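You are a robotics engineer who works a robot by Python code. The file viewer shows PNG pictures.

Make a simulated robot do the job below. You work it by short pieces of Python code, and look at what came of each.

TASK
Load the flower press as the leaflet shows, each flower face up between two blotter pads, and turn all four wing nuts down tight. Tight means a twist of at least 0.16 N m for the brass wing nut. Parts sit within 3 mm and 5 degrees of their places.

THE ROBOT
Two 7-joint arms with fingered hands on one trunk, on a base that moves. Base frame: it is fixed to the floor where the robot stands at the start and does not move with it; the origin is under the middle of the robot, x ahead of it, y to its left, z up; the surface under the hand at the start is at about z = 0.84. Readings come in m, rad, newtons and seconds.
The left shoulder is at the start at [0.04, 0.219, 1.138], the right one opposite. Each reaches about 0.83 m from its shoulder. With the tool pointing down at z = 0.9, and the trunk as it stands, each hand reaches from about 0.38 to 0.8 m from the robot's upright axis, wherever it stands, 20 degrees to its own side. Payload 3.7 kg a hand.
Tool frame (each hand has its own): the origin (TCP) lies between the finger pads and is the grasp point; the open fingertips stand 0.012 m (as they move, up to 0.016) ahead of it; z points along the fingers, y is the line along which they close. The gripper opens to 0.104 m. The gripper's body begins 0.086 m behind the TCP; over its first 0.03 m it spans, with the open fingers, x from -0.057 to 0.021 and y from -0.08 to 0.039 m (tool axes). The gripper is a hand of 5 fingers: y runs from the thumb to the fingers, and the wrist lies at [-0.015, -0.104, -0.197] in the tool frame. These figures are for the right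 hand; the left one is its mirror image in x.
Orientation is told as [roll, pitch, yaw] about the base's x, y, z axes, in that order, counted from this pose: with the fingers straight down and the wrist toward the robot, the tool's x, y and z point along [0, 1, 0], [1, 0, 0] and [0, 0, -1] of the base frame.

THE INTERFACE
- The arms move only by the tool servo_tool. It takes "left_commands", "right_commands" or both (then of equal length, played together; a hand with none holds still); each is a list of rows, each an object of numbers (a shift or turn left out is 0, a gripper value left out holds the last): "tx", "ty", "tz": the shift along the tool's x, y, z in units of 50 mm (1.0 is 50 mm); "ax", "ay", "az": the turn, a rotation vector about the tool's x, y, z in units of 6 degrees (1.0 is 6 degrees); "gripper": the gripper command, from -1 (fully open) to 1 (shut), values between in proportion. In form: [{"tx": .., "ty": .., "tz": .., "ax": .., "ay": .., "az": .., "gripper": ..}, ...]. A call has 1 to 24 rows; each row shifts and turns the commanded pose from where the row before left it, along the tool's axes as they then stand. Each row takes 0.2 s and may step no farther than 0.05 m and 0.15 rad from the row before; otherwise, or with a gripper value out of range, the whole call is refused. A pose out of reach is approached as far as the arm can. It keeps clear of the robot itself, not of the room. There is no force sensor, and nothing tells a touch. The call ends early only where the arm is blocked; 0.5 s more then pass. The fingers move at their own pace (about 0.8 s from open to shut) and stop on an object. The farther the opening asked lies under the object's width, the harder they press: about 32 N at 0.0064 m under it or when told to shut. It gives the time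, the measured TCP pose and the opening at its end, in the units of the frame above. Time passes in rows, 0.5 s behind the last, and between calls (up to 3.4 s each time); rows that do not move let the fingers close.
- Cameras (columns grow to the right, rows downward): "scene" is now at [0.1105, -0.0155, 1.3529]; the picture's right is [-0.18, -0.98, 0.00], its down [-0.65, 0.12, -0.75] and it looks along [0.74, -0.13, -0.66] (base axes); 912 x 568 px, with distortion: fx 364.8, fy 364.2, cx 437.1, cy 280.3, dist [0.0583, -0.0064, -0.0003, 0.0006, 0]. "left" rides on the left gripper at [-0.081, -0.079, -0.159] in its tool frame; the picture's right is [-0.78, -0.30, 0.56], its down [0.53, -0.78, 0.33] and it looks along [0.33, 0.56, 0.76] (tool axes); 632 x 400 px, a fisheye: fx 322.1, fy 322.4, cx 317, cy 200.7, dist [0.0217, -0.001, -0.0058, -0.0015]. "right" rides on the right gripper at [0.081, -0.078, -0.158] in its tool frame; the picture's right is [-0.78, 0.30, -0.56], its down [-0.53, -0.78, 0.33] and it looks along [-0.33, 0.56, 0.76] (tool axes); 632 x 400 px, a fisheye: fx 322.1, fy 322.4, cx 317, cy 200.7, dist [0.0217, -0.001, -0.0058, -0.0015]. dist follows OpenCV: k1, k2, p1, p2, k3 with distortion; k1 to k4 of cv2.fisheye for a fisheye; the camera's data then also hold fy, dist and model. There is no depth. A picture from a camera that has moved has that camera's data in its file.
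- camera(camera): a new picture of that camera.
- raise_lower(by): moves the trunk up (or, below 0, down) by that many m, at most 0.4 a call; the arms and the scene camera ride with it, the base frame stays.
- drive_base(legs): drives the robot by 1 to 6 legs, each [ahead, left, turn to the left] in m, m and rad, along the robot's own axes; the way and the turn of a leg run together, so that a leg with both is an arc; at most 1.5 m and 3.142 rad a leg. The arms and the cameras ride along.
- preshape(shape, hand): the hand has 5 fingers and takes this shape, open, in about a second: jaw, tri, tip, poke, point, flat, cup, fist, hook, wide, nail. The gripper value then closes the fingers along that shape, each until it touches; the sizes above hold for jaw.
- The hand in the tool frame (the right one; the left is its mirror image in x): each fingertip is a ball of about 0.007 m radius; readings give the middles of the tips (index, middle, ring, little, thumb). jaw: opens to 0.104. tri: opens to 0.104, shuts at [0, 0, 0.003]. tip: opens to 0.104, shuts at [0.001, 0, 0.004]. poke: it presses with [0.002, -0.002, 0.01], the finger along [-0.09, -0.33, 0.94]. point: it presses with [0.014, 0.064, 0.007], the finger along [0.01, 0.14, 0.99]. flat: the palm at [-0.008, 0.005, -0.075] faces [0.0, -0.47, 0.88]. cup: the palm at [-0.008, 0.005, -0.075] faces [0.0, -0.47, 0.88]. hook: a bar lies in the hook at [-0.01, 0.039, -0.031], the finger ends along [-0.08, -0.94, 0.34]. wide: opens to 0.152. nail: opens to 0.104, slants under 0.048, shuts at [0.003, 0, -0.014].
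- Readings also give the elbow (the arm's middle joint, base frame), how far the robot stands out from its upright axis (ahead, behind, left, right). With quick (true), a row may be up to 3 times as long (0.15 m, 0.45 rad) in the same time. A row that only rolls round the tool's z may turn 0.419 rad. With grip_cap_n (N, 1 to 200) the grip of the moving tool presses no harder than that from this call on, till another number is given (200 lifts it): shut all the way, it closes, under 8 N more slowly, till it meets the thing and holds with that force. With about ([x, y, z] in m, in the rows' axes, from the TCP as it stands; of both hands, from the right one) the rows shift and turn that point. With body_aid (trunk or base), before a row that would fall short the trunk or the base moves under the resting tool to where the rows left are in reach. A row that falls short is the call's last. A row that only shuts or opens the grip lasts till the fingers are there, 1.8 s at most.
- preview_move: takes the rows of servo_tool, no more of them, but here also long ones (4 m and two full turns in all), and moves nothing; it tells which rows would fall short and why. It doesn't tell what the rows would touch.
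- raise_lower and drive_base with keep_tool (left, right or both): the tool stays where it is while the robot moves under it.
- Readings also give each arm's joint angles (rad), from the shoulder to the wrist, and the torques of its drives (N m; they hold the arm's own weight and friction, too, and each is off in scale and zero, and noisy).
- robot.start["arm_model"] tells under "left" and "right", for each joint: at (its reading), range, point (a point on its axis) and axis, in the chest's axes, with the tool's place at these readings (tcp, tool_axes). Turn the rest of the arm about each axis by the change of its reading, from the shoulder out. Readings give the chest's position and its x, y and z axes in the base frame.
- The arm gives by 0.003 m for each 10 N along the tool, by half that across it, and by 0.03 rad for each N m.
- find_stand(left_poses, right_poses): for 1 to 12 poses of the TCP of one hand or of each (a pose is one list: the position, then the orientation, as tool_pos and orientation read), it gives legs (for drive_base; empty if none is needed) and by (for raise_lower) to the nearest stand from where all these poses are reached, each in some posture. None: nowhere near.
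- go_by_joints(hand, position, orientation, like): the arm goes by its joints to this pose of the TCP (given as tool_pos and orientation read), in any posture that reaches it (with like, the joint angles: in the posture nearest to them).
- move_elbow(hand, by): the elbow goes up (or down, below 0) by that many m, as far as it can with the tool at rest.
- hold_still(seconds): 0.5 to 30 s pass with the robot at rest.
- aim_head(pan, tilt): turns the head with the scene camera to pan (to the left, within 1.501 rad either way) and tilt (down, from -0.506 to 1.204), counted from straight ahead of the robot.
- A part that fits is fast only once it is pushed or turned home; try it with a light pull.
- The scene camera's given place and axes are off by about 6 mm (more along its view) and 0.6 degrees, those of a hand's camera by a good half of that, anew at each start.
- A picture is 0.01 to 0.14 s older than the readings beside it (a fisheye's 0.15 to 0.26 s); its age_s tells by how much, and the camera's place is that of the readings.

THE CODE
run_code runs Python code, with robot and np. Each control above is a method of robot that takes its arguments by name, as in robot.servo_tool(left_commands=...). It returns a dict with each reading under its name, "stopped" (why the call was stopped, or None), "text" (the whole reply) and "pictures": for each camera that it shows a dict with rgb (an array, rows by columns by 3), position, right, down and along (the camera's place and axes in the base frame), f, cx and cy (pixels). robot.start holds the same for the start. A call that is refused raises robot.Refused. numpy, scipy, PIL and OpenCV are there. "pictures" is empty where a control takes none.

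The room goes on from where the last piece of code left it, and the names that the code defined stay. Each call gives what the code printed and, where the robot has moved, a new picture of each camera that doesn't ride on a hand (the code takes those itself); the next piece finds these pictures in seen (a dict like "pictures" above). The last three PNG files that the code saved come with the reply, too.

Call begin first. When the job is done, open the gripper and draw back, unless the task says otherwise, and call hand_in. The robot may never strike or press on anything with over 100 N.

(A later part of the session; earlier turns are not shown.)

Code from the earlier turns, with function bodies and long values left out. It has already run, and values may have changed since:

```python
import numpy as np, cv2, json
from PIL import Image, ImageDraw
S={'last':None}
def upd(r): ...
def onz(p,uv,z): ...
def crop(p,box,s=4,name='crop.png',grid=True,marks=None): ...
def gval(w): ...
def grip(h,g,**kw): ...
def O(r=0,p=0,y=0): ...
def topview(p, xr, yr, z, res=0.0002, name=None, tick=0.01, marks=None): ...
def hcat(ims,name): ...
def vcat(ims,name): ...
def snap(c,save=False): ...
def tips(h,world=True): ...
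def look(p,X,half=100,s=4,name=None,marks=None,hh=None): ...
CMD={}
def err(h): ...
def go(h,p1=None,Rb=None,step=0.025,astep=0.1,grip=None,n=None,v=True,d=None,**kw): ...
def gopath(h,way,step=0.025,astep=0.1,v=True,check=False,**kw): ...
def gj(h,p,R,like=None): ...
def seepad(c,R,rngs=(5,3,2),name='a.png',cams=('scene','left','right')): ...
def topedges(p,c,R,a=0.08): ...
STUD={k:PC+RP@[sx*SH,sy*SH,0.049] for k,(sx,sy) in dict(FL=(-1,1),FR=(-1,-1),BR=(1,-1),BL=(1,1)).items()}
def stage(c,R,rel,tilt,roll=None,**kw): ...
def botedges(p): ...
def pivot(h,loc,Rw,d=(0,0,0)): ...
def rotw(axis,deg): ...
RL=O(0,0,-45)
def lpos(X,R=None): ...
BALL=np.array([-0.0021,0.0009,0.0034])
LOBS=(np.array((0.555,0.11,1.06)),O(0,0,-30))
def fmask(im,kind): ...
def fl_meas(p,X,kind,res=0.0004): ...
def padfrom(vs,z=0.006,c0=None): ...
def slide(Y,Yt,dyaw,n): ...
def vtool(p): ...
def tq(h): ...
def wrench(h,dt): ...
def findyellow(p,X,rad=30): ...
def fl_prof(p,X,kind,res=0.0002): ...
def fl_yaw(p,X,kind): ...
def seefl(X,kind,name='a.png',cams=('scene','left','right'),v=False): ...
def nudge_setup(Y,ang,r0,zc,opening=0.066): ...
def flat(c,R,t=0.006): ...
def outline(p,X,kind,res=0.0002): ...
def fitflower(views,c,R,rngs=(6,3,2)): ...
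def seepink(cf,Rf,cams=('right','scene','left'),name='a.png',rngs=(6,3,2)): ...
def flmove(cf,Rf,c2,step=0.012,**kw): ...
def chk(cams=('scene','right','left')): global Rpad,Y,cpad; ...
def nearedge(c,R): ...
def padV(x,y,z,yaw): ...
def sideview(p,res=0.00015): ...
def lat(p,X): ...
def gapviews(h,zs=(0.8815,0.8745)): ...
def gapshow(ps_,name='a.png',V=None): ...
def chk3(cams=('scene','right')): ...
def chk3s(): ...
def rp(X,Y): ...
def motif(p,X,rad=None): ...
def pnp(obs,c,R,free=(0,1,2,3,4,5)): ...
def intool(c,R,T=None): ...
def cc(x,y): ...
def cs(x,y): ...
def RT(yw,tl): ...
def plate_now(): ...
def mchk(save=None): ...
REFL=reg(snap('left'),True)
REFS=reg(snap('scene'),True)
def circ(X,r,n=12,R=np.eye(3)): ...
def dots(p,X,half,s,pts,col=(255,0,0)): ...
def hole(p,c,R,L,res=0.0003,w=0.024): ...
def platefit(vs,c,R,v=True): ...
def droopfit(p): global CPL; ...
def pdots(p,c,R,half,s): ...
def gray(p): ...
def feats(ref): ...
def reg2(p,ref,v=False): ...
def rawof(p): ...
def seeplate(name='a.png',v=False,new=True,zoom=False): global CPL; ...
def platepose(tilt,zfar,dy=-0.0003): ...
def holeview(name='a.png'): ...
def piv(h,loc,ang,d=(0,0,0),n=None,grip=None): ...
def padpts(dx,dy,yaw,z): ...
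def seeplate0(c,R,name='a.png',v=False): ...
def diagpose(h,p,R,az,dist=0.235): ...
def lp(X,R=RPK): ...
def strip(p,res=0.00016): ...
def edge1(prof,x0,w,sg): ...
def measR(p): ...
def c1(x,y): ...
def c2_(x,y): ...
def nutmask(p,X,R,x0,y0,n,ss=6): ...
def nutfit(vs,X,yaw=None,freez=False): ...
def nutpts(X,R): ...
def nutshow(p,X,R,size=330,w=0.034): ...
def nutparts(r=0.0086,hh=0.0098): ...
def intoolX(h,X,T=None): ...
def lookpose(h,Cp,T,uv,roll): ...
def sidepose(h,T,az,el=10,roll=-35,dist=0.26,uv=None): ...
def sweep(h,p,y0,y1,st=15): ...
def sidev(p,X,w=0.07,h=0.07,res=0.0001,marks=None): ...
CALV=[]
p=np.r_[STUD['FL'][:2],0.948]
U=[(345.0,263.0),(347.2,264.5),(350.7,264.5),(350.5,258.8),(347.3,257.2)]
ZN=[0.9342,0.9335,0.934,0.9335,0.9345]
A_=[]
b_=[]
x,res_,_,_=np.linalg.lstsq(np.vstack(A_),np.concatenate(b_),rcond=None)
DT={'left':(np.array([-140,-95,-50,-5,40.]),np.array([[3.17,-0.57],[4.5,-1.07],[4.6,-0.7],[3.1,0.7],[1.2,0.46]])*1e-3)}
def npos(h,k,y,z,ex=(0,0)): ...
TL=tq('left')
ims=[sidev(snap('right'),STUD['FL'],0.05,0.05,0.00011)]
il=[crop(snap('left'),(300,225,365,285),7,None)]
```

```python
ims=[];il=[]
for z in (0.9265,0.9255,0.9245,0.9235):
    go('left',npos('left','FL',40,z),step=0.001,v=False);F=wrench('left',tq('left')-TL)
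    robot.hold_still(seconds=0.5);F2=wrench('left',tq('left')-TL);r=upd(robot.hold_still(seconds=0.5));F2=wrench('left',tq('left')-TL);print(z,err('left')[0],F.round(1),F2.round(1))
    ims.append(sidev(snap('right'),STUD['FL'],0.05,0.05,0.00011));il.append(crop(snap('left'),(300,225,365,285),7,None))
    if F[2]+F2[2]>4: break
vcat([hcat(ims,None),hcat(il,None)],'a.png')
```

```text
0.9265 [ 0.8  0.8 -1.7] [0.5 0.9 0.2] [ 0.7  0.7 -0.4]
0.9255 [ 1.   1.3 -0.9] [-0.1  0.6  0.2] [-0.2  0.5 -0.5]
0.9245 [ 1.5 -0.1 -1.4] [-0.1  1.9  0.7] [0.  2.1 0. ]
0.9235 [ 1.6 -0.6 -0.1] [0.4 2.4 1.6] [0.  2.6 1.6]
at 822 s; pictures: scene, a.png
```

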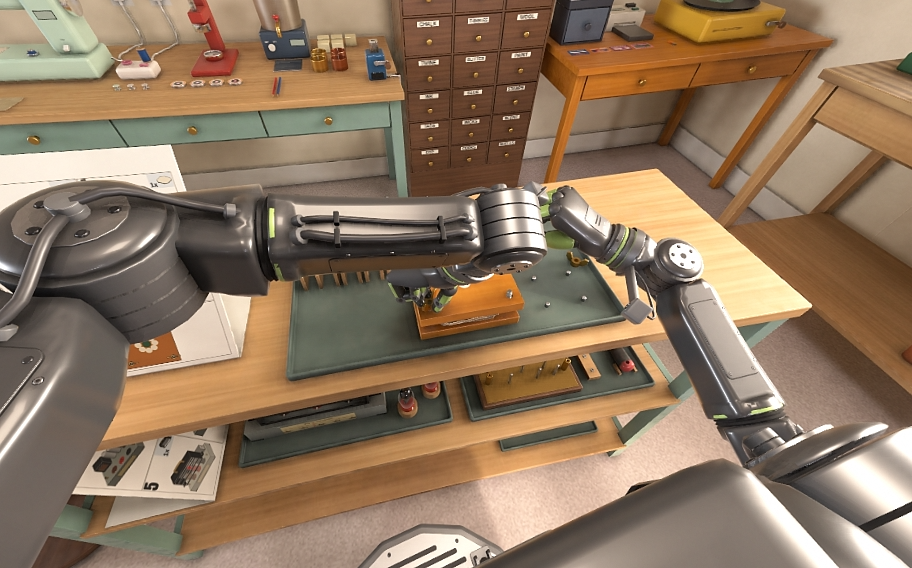

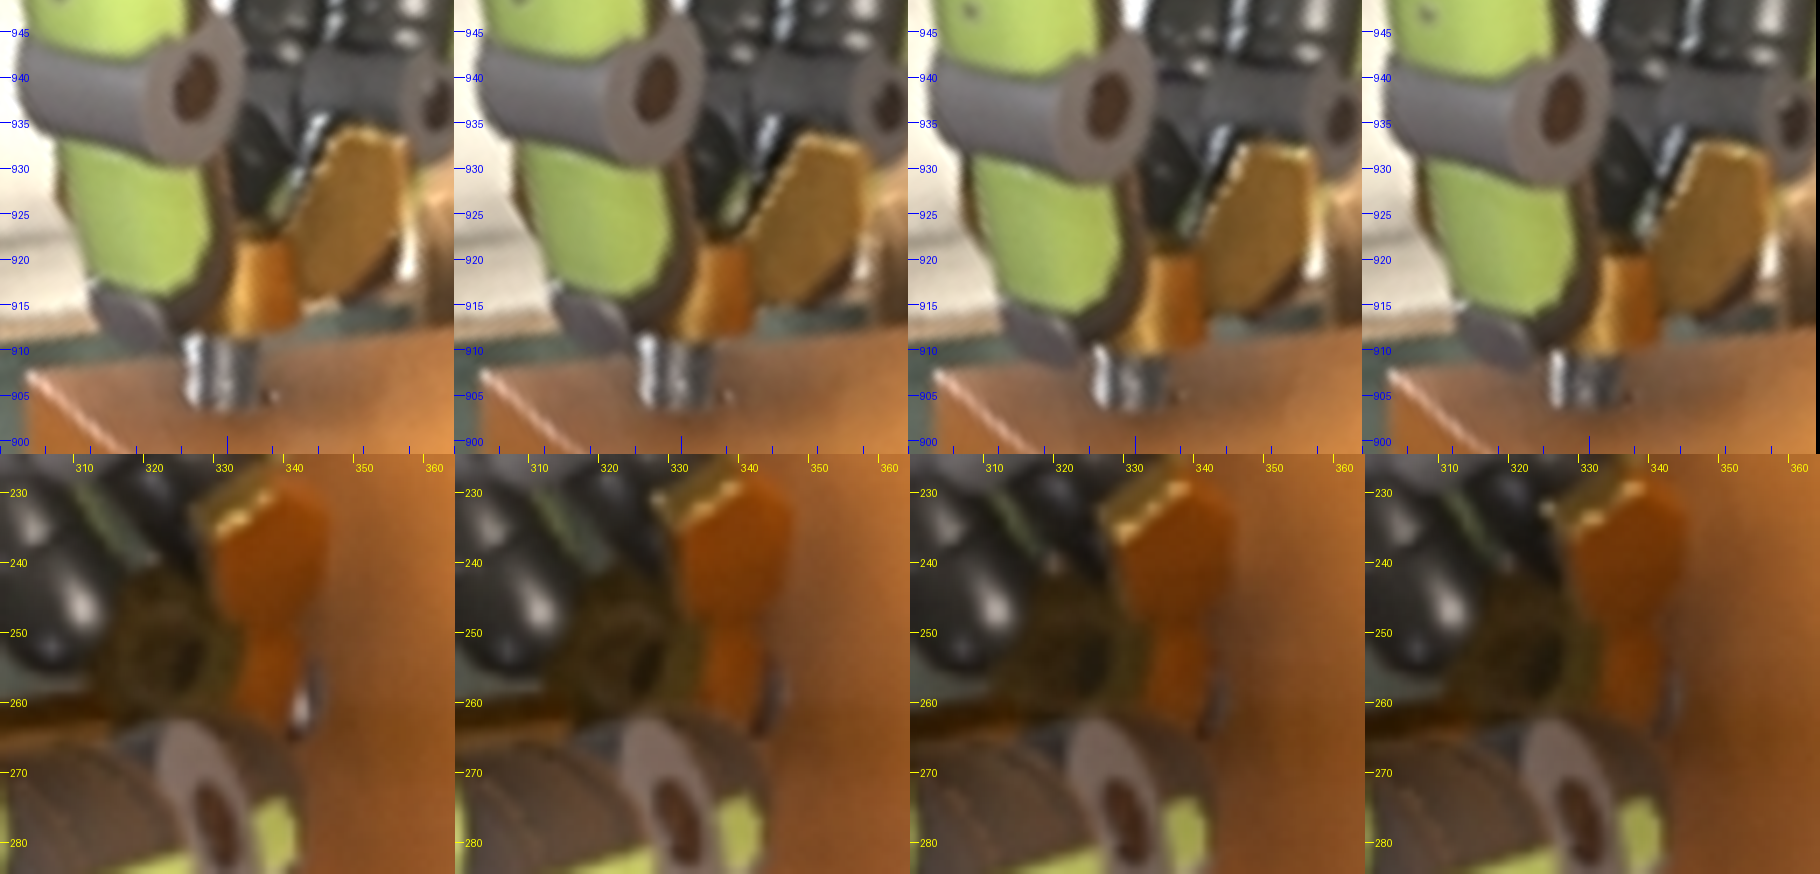

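```python
ims=[];il=[];ex=np.array([0,0.0008])
for y,z in ((-5,0.9233),(-50,0.9231),(-95,0.9229),(-140,0.9227)):
    go('left',npos('left','FL',y,z,ex),O(0,0,y),astep=0.1,v=False);print(y,*err('left'),tq('left')[-3:],S['last']['left_opening'])
    robot.hold_still(seconds=0.5)
    ims.append(sidev(snap('right'),STUD['FL'],0.05,0.05,0.00011));il.append(crop(snap('left'),(300,220,365,280),7,None))
    if np.abs(err('left')[0]).max()>5.5: break
vcat([hcat(ims,None),hcat(il,None)],'a.png')
```

```text
-5 [ 2.1  0.1 -2.4] [-0.1  0.   0. ] [ 0.02  0.08 -0.14] 0.0066
-50 [ 3.5 -0.9 -2.3] [-0.3 -0.1 -0.1] [ 0.39  0.49 -0.16] 0.0062
-95 [ 3.2 -1.5 -2.5] [-0.5  0.  -0.3] [ 1.21 -0.27 -0.03] 0.0067
-140 [ 2.  -1.4 -2.1] [-0.3 -0.1 -0.2] [ 0.98 -0.36 -0.1 ] 0.0063
at 831 s; pictures: scene, a.png
```

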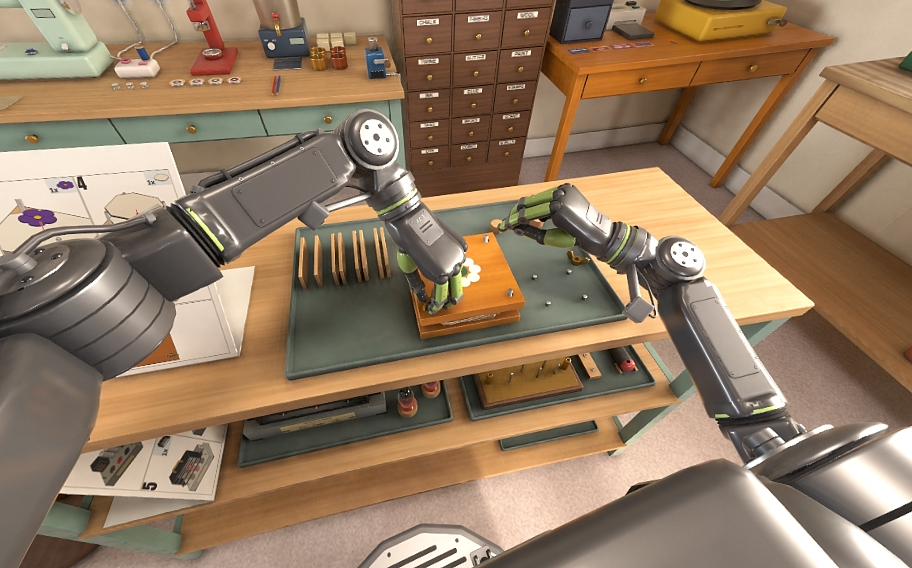

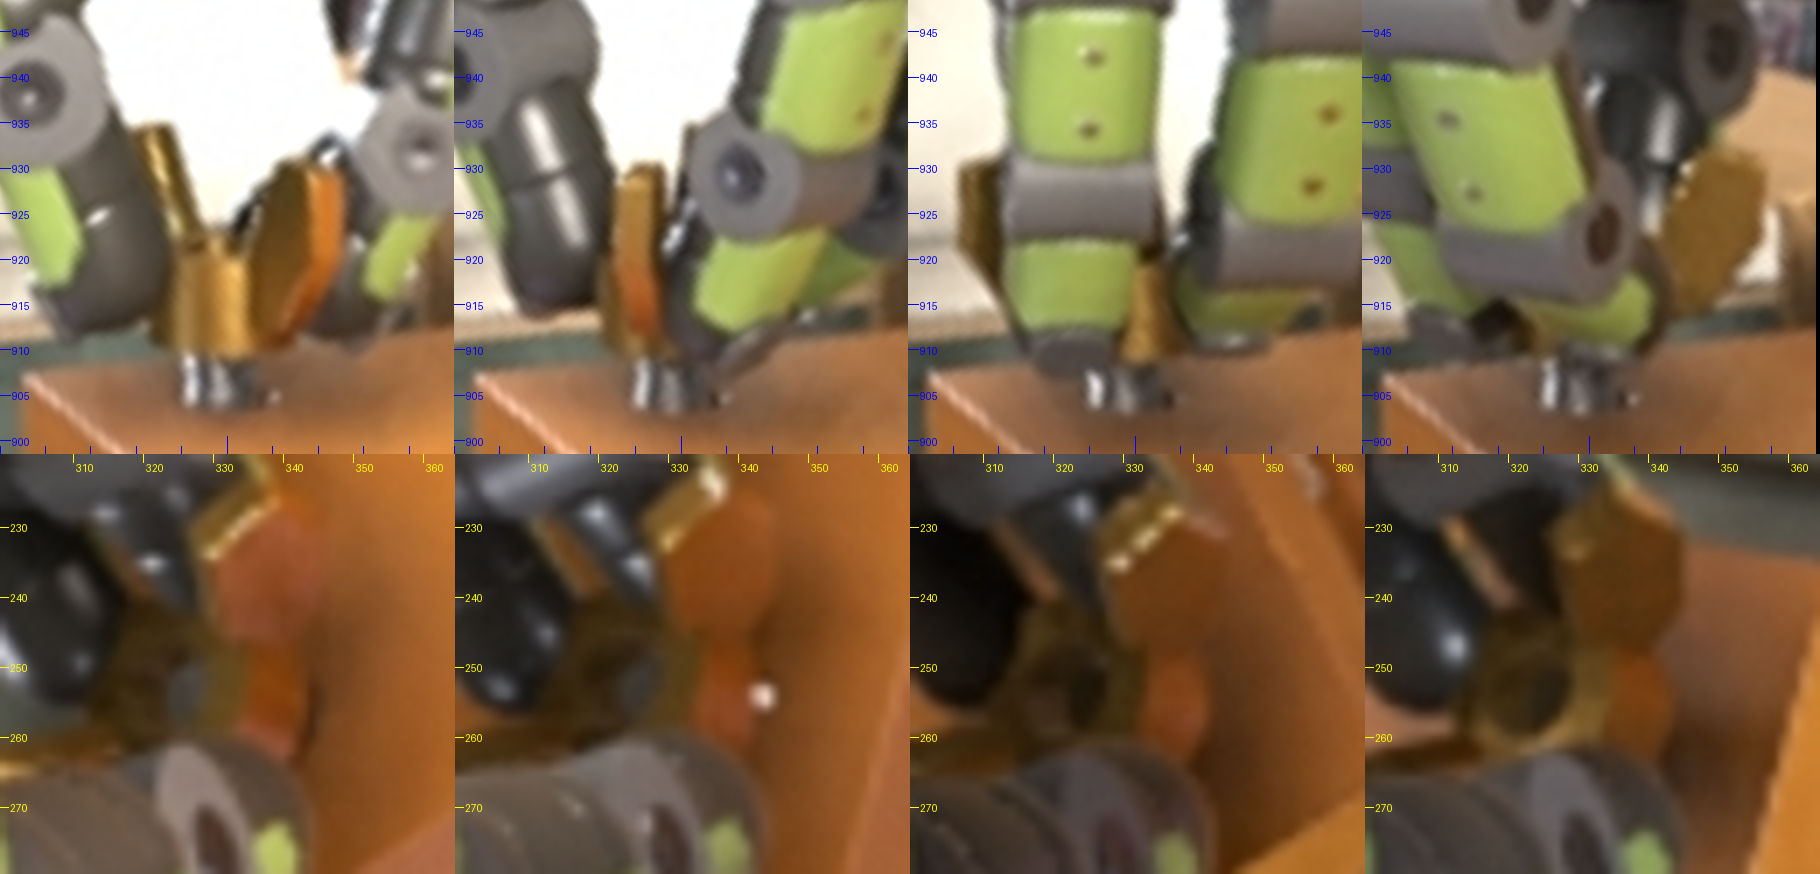

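```python
grip('left',gval(0.026))
go('left',d=(0,0,0.03),step=0.008)
go('left',npos('left','FL',-50,0.97),O(0,0,-50),astep=0.14)
robot.hold_still(seconds=0.5);pl_=snap('left');pr_=snap('right')
hcat([sidev(pr_,STUD['FL'],0.06,0.05,0.00008),look(pl_,STUD['FL'],45,7)],'a.png')
```

```text
left open 0.0245
left cmd [0.4941 0.0701 0.9527] err [ 1.7 -0.1 -1. ] [-0.2 -0.2 -0.1] open 0.0245
left cmd [0.4927 0.0694 0.97  ] err [ 2.2 -1.2 -0.6] [-0.2 -0.2  0.2] open 0.0245
at 837 s; pictures: scene, a.png
```

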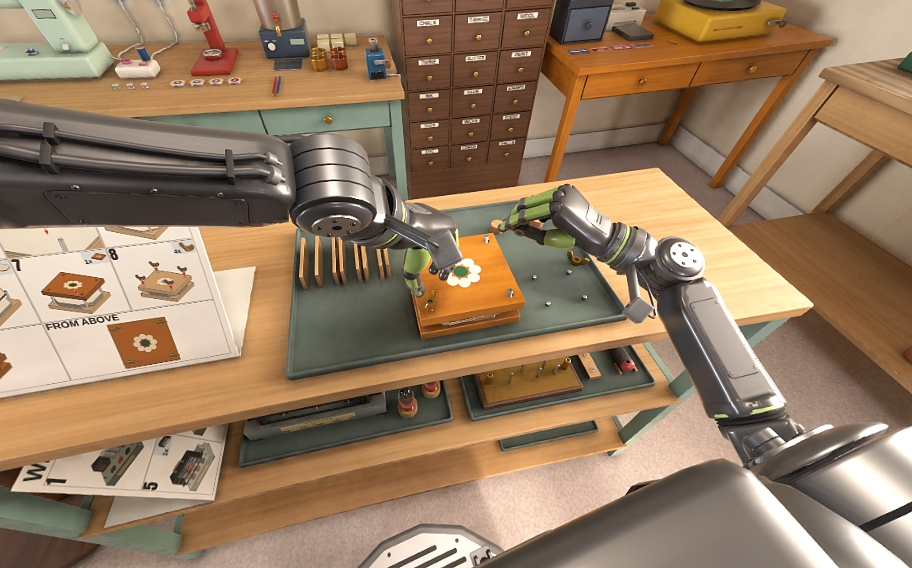

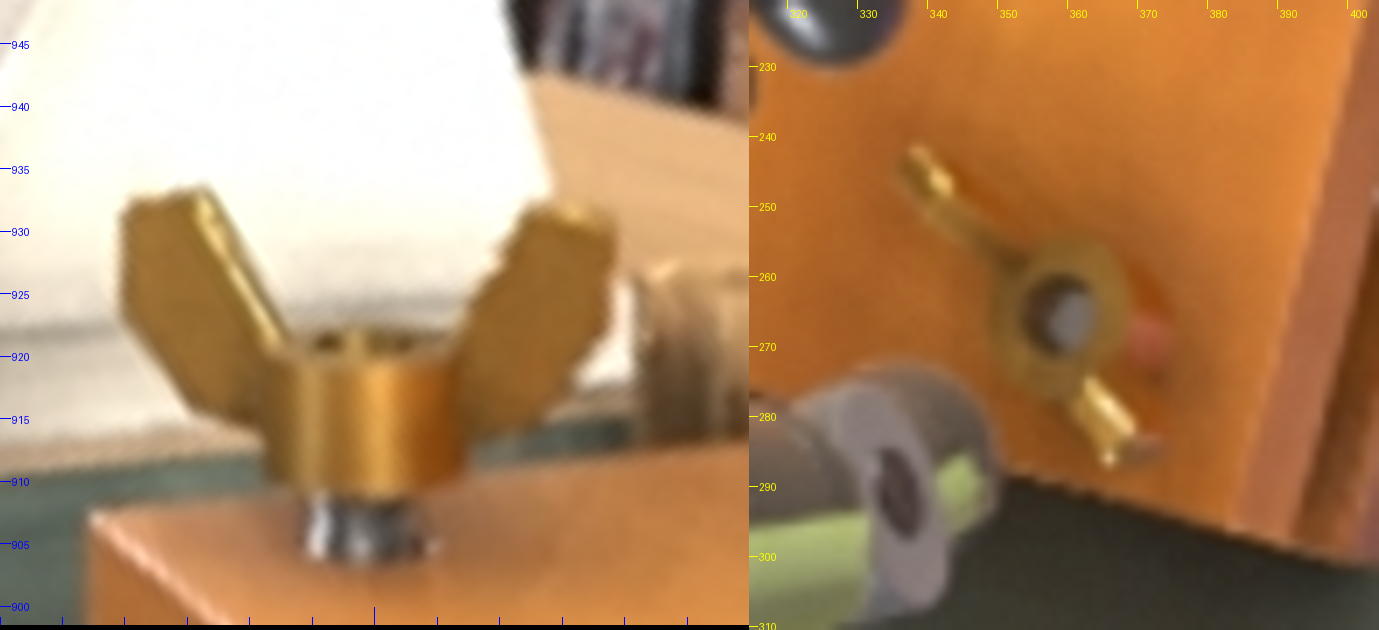

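```python
a=onz(pl_,(340,245),0.932);b=onz(pl_,(363.5,283),0.932);print(a,b,(a+b)/2,np.degrees(np.arctan2(*(a-b)[[1,0]])))
upd(robot.preshape(shape='poke',hand='left'))
print(tips('left',False))
BIAS={'left':np.array([0.0022,-0.0008,-0.0015]),'right':np.array([0.0005,0.0025,0.0005])}
def orb(k,az,z,rad=0.0195,Rt=RL,h='left'):
    B=BALL*([1,1,1] if h=='left' else [-1,1,1])
    return np.r_[STUD[k][:2]+rad*np.array([np.cos(np.radians(az)),np.sin(np.radians(az))]),z]-Rt@B-BIAS[h]
def orbit(k,a0,a1,z0,z1,st=18,h='left',rad=0.0195):
    n=int(np.ceil(abs(a1-a0)/st));Rt=CMD[h][1]
    gopath(h,[(orb(k,a,z,rad,Rt,h),Rt) for a,z in zip(np.linspace(a0,a1,n+1)[1:],np.linspace(z0,z1,n+1)[1:])],v=False)
AZ=55
go('left',orb('FL',AZ,0.95),RL);go('left',orb('FL',AZ,0.9225),step=0.006)
robot.hold_still(seconds=0.5);TL=tq('left');ims=[sidev(snap('right'),STUD['FL'],0.06,0.05,0.00013)];il=[look(snap('left'),STUD['FL'],55,4)]
for da in (90,165,165):
    orbit('FL',AZ,AZ-da,0.9225,0.9225);AZ-=da
    F=wrench('left',tq('left')-TL);print(AZ,err('left')[0],F.round(1),tips('left')[0])
    robot.hold_still(seconds=0.5);ims.append(sidev(snap('right'),STUD['FL'],0.06,0.05,0.00013));il.append(look(snap('left'),STUD['FL'],55,4))
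    if np.linalg.norm(F)>4: break
vcat([hcat(ims,None),hcat(il,None)],'a.png')
```

```text
[0.5089 0.0578 0.932 ] [0.4829 0.0796 0.932 ] [0.4959 0.0687 0.932 ] -39.97756251931882
[[-0.0021  0.0058  0.0053]
 [ 0.0085 -0.0026 -0.0436]
 [ 0.0252 -0.0064 -0.0519]
 [ 0.0378 -0.0079 -0.0561]
 [-0.0096 -0.0003 -0.0394]]
left cmd [0.5071 0.0876 0.9549] err [ 1.9  0.4 -1.2] [-0.1  0.1 -0. ] open 0.0004
left cmd [0.5071 0.0876 0.9274] err [ 2.9 -1.  -2.5] [ 0.   0.1 -0.1] open 0.0004
-35 [ 2.1 -1.7 -1.3] [0.3 2.2 0.9] [0.5125 0.0578 0.9232]
-200 [ 0.9 -1.8 -2.1] [-1.6 -1.1  1.9] [0.4741 0.077  0.9248]
-365 [ 0.9 -0.5 -1.5] [-0.9  3.1  1.6] [0.5066 0.0724 0.9268]
at 850 s; pictures: scene, a.png
```

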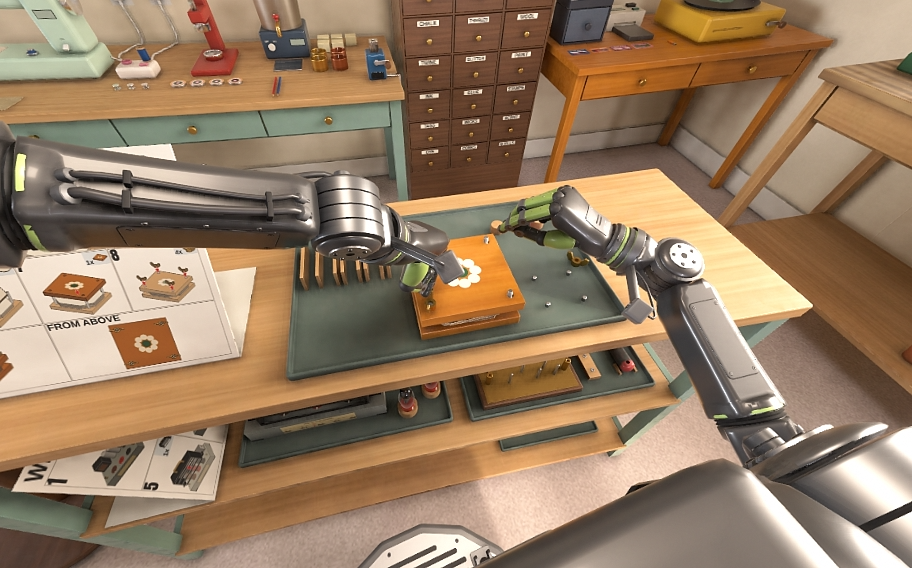

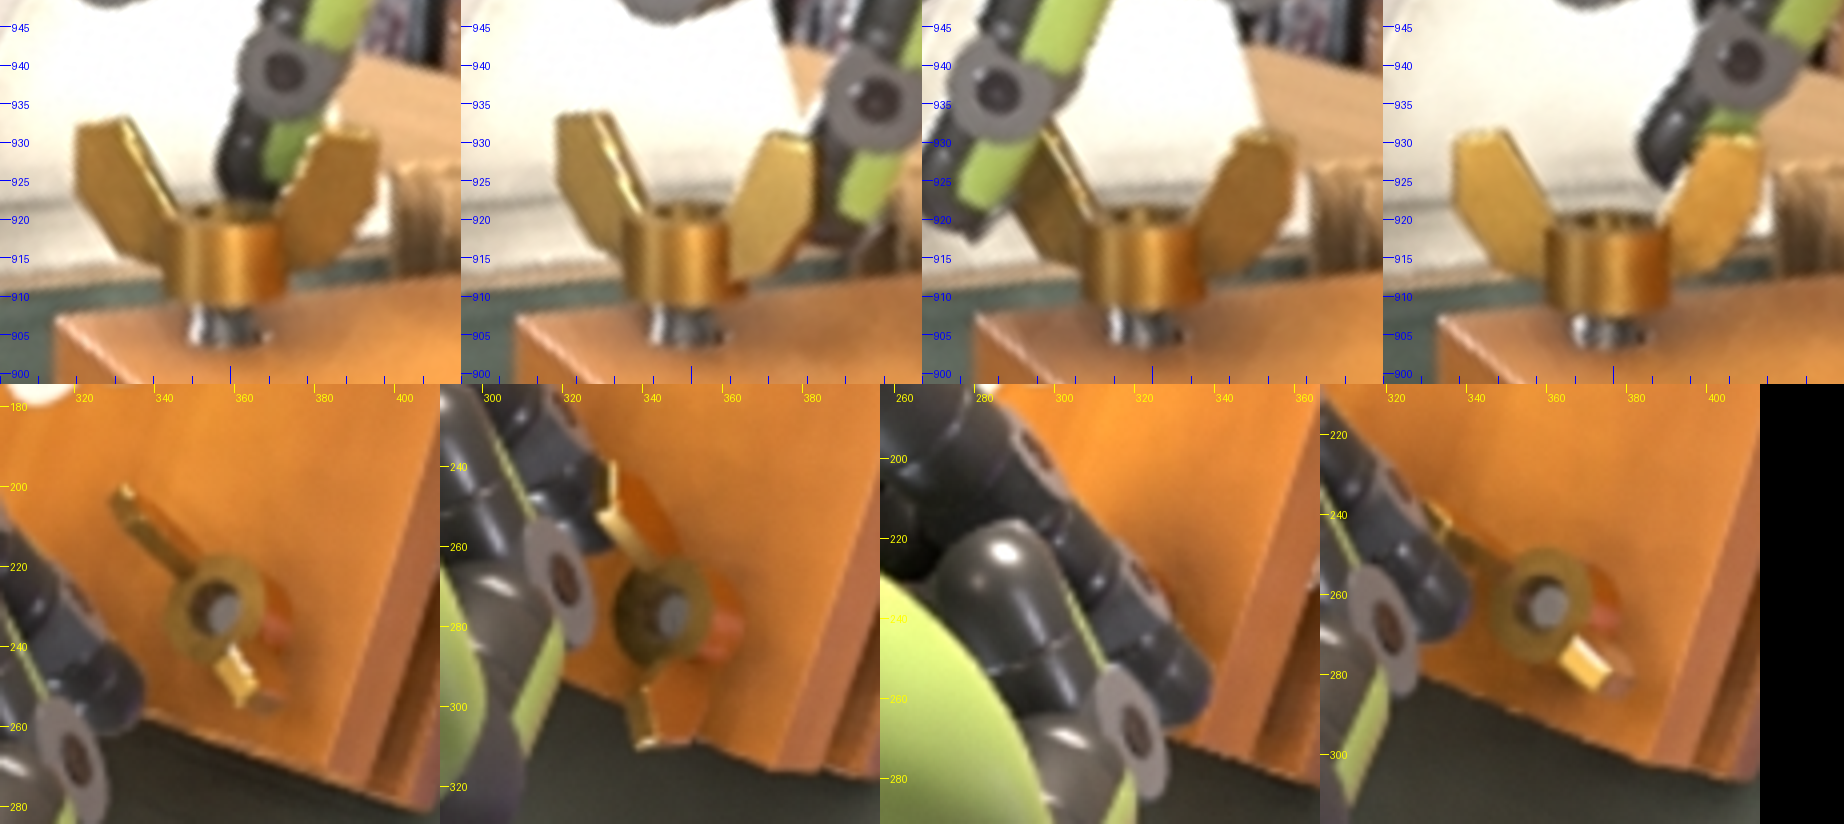

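```python
orbit('FL',AZ,AZ+50,0.9225,0.9235);AZ+=50
go('left',d=(0,0,0.025),step=0.01)
grip('left',1,grip_cap_n=200);upd(robot.hold_still(seconds=0.5));print(tips('left',False))
BALL=np.array([-0.0021,0.0009,0.0034])
go('left',orb('FL',AZ,0.9215,0.021),step=0.006)
robot.hold_still(seconds=0.5);TL=tq('left');ims=[];il=[]
for da in (105,90,90,90):
    orbit('FL',AZ,AZ-da,0.9215,0.9215,rad=0.021);AZ-=da
    F=wrench('left',tq('left')-TL);print(AZ,err('left')[0],F.round(1),tips('left',False)[0],np.linalg.norm((tips('left')[0]-STUD['FL'])[:2]).round(4))
    robot.hold_still(seconds=0.5);ims.append(sidev(snap('right'),STUD['FL'],0.06,0.05,0.00013));il.append(look(snap('left'),STUD['FL'],55,4))
    if np.linalg.norm(F)>6: break
vcat([hcat(ims,None),hcat(il,None)],'a.png')
```

```text
left cmd [0.5097 0.0854 0.9534] err [ 2.3 -0.6 -0.6] [-0.   0.  -0.1] open 0.0004
left open 0.0004
[[-0.002   0.0004  0.0028]
 [ 0.0087 -0.0046 -0.0471]
 [ 0.0257 -0.0073 -0.0564]
 [ 0.0363 -0.0097 -0.0619]
 [-0.0057 -0.0026 -0.0411]]
left cmd [0.5108 0.0865 0.9264] err [ 1.1 -2.3 -2.3] [ 0.   0.1 -0.1] open 0.0004
-420 [ 2.4 -2.4 -1.5] [ 1.2 -0.  -0.2] [-0.0015  0.0022  0.0041] 0.0236
-510 [ 1.9 -3.   0. ] [ 1.3 -2.4 -0.3] [-0.0013  0.0007  0.0031] 0.0217
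-600 [ 2.  -2.  -2.2] [-1.9 -0.6  0.5] [-0.0033 -0.002   0.0014] 0.0227
-690 [ 2.7 -0.5 -1.2] [ 1.4  0.1 -1. ] [-0.0022  0.0028  0.0034] 0.022
at 863 s; pictures: scene, a.png
```

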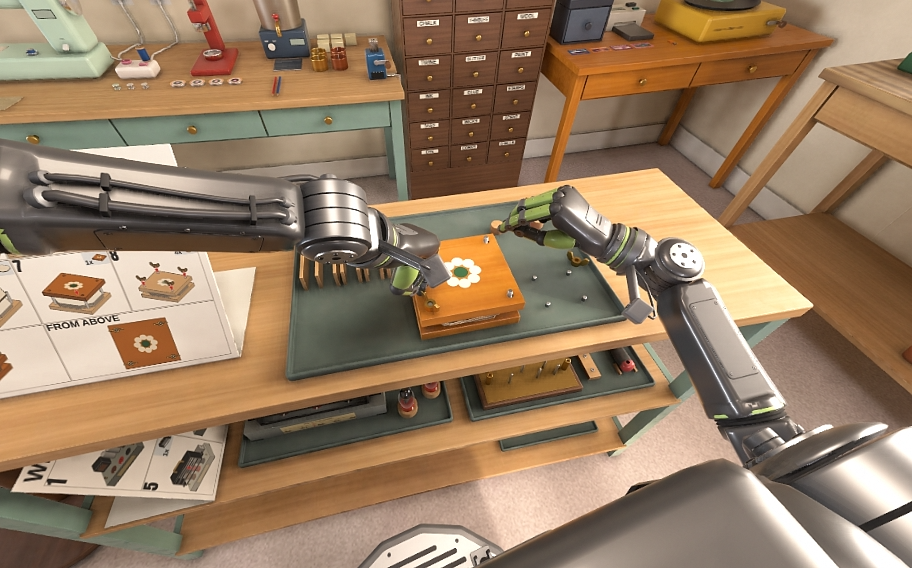

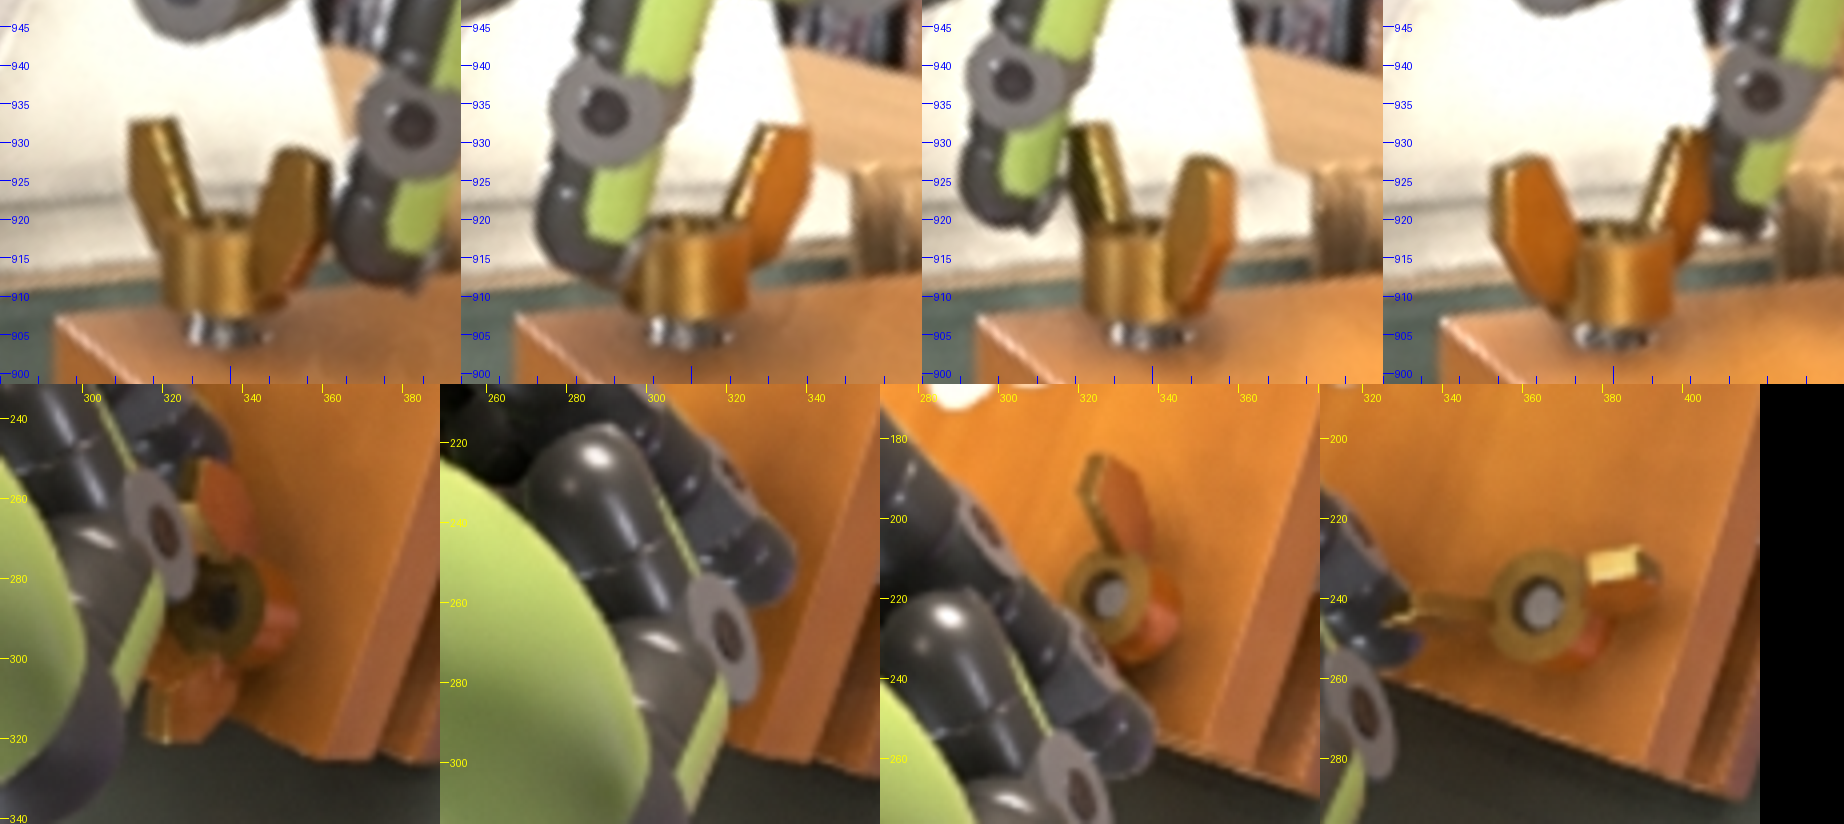

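```python
ims=[]
def spin(k,total,z0,z1,chunk=180,lim=5,h='left',rad=0.0203,obs=None):
    global AZ
    n=int(np.ceil(total/chunk));zs=np.linspace(z0,z1,n+1)
    for i in range(n):
        da=total/n;orbit(k,AZ,AZ-da,zs[i],zs[i+1],h=h,rad=rad);AZ-=da
        F=wrench(h,tq(h)-TL);print(round(AZ),err(h)[0],F.round(1),tips(h,False)[0],np.linalg.norm((tips(h)[0]-STUD[k])[:2]).round(4))
        if obs:
            robot.hold_still(seconds=0.5);ims.append(sidev(snap(obs),STUD[k],0.06,0.05,0.00013))
        if np.linalg.norm(F)>lim: return False
    return True
def unspin(k,z,h='left',back=35):
    global AZ
    orbit(k,AZ,AZ+back,z,z+0.001,h=h,rad=0.0215);AZ+=back
    go(h,d=(0,0,0.035),step=0.012)
spin('FL',540,0.9205,0.9185,obs='right')
unspin('FL',0.9185)
robot.hold_still(seconds=0.5);ims.append(sidev(snap('right'),STUD['FL'],0.06,0.05,0.00013))
hcat(ims,'a.png')
```

```text
-870 [ 4.2 -2.5 -1.5] [ 1.3 -3.3 -0. ] [-0.0017  0.0019  0.0036] 0.0191
-1050 [ 1.8 -2.4 -3.7] [-1.9  2.7  1.4] [-0.0028 -0.0023  0.0021] 0.0177
-1230 [ 0.9 -2.4 -1.8] [-0.  -1.  -0.2] [-0.0029 -0.0026  0.0021] 0.024
left cmd [0.4868 0.0522 0.9594] err [-0.6  0.6 -2.3] [-0.   0.  -0.1] open 0.0004
at 874 s; pictures: scene, a.png
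```

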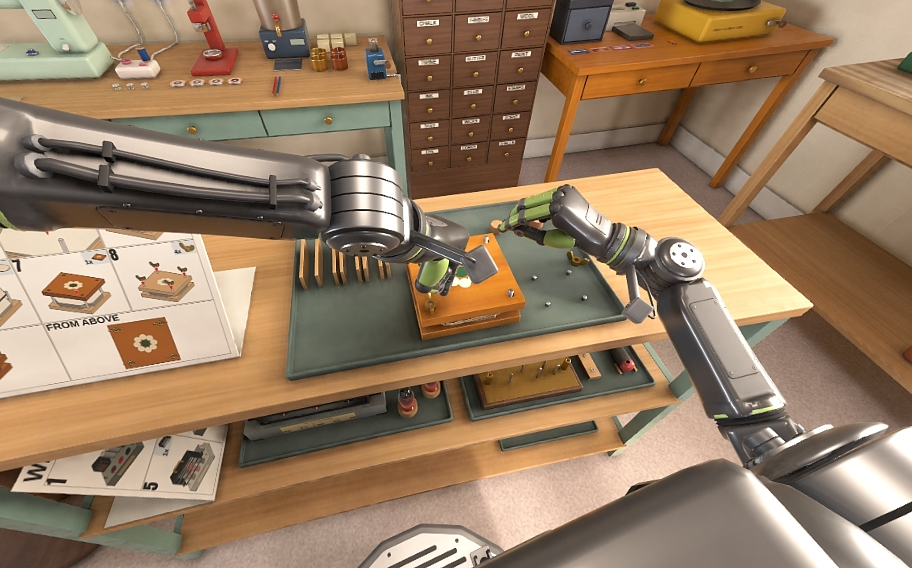

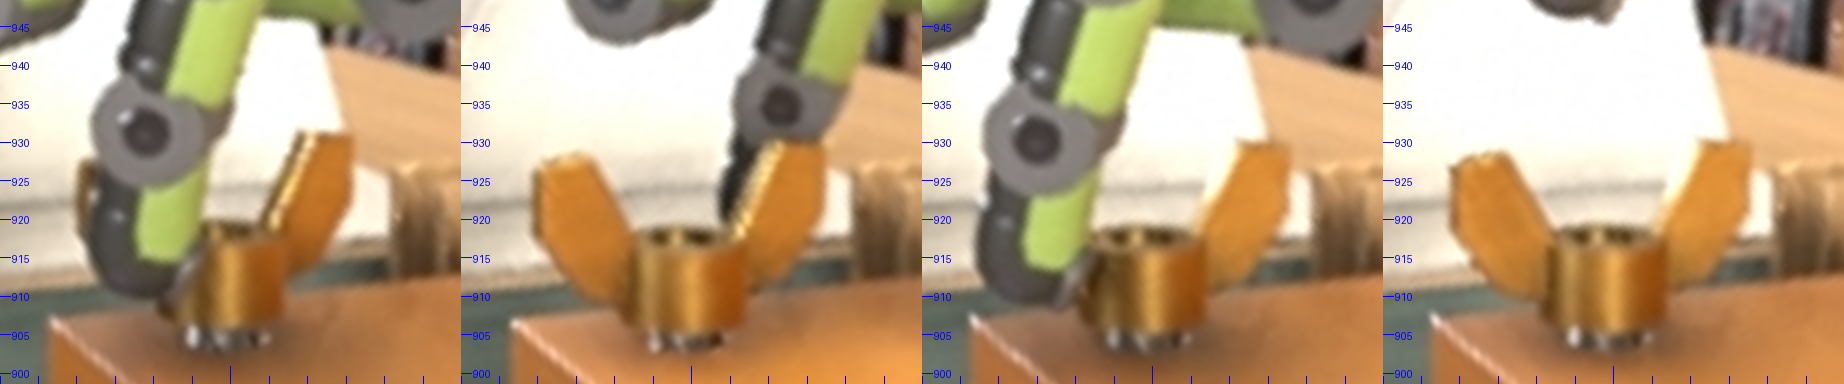

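```python
ims=[]
go('left',orb('FL',AZ,0.9195,0.021),step=0.008);TL=tq('left')
spin('FL',35+720,0.9195,0.9175,chunk=190)
unspin('FL',0.9175)
robot.hold_still(seconds=0.5);pr_=snap('right');pl_=snap('left')
hcat([sidev(pr_,STUD['FL'],0.06,0.05,0.00008),look(pl_,STUD['FL'],55,5.5)],'a.png')
```

```text
left cmd [0.487  0.0526 0.9244] err [ 1.2 -0.6 -2.3] [ 0.   0.1 -0.1] open 0.0004
-1384 [ 4.   0.3 -2.1] [0.1 1.3 0.2] [-0.0017  0.0036  0.0043] 0.0224
-1572 [ 2.  -1.1 -1. ] [ 1.8 -1.4 -0.9] [-0.0037 -0.0008  0.0025] 0.0222
-1761 [ 2.7 -1.6 -2.4] [-0.5  0.3  0.4] [-0.0016  0.0003  0.003 ] 0.0206
-1950 [ 0.9 -1.7 -0.6] [ 0.1 -1.  -0.6] [-0.0031  0.0009  0.0029] 0.0229
left cmd [0.4868 0.0522 0.9584] err [ 1.7 -0.4  2.2] [ 0.  -0.  -0.1] open 0.0004
at 888 s; pictures: scene, a.png
```

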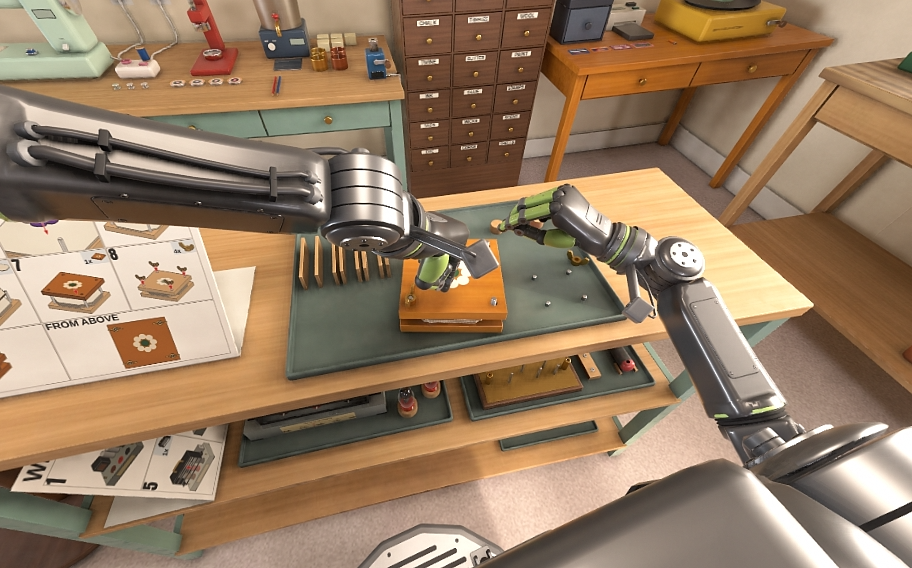

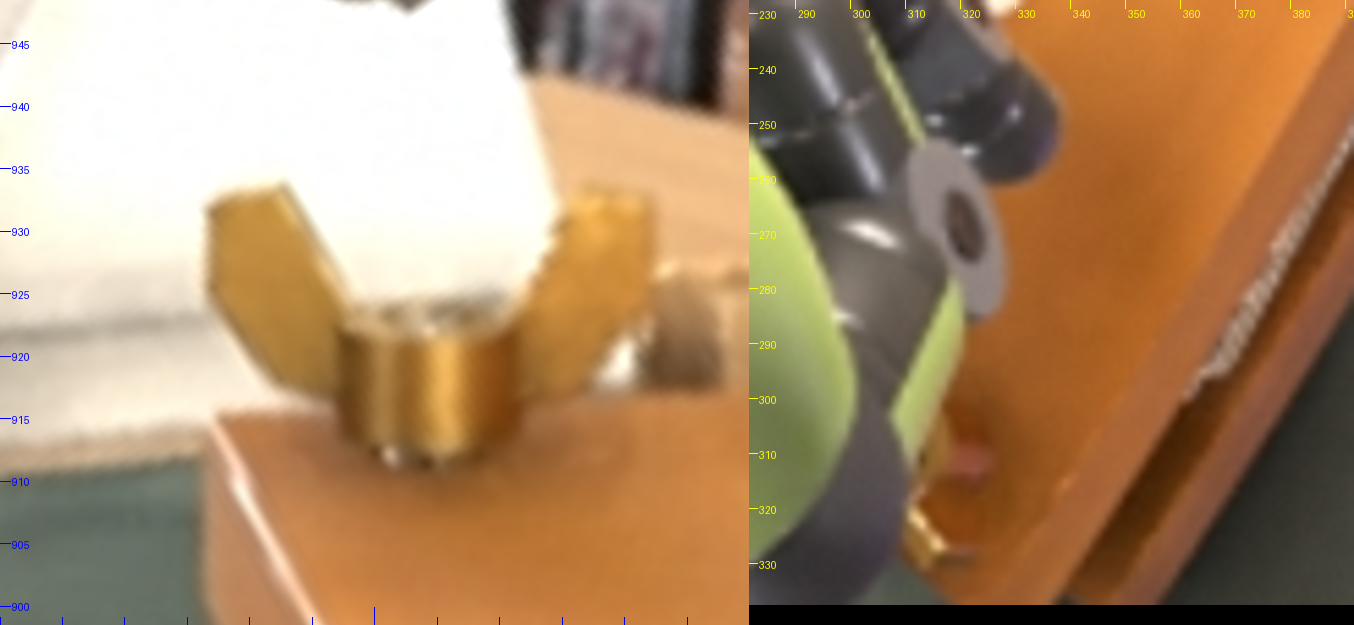

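```python
go('left',d=(0,0,0.03),step=0.015)
gopath('left',[(np.array(LOBS[0])+[0,0.02,0.01],LOBS[1])],step=0.03,check=True)
robot.hold_still(seconds=0.5);pl_=reg2(snap('left'),REFL,True);ps_=reg2(snap('scene'),REFS,True);pr_=snap('right')
hcat([topview(pl_,(0.44,0.70),(-0.12,0.16),0.9035,0.0003),topview(ps_,(0.44,0.70),(-0.12,0.16),0.9035,0.0003)],'a.png')
Image.fromarray(pr_['rgb']).resize((1264,800)).save('b.png')
```

```text
left cmd [0.4868 0.0522 0.9884] err [ 1.7 -0.5 -0.5] [-0.1 -0.  -0.1] open 0.0004
left cmd [0.555 0.13  1.07 ] err [ 3.7 -1.3  1.2] [-0.6  0.4  0.1] open 0.0004
reg2 left [ 0.6  0.   0.3 -1.4  3.8 -1.7] 185 33 0.27
reg2 scene [-0.9  0.4 -1.5 -0.7  0.6 -2.5] 311 22 0.14
at 891 s; pictures: scene, a.png, b.png
```

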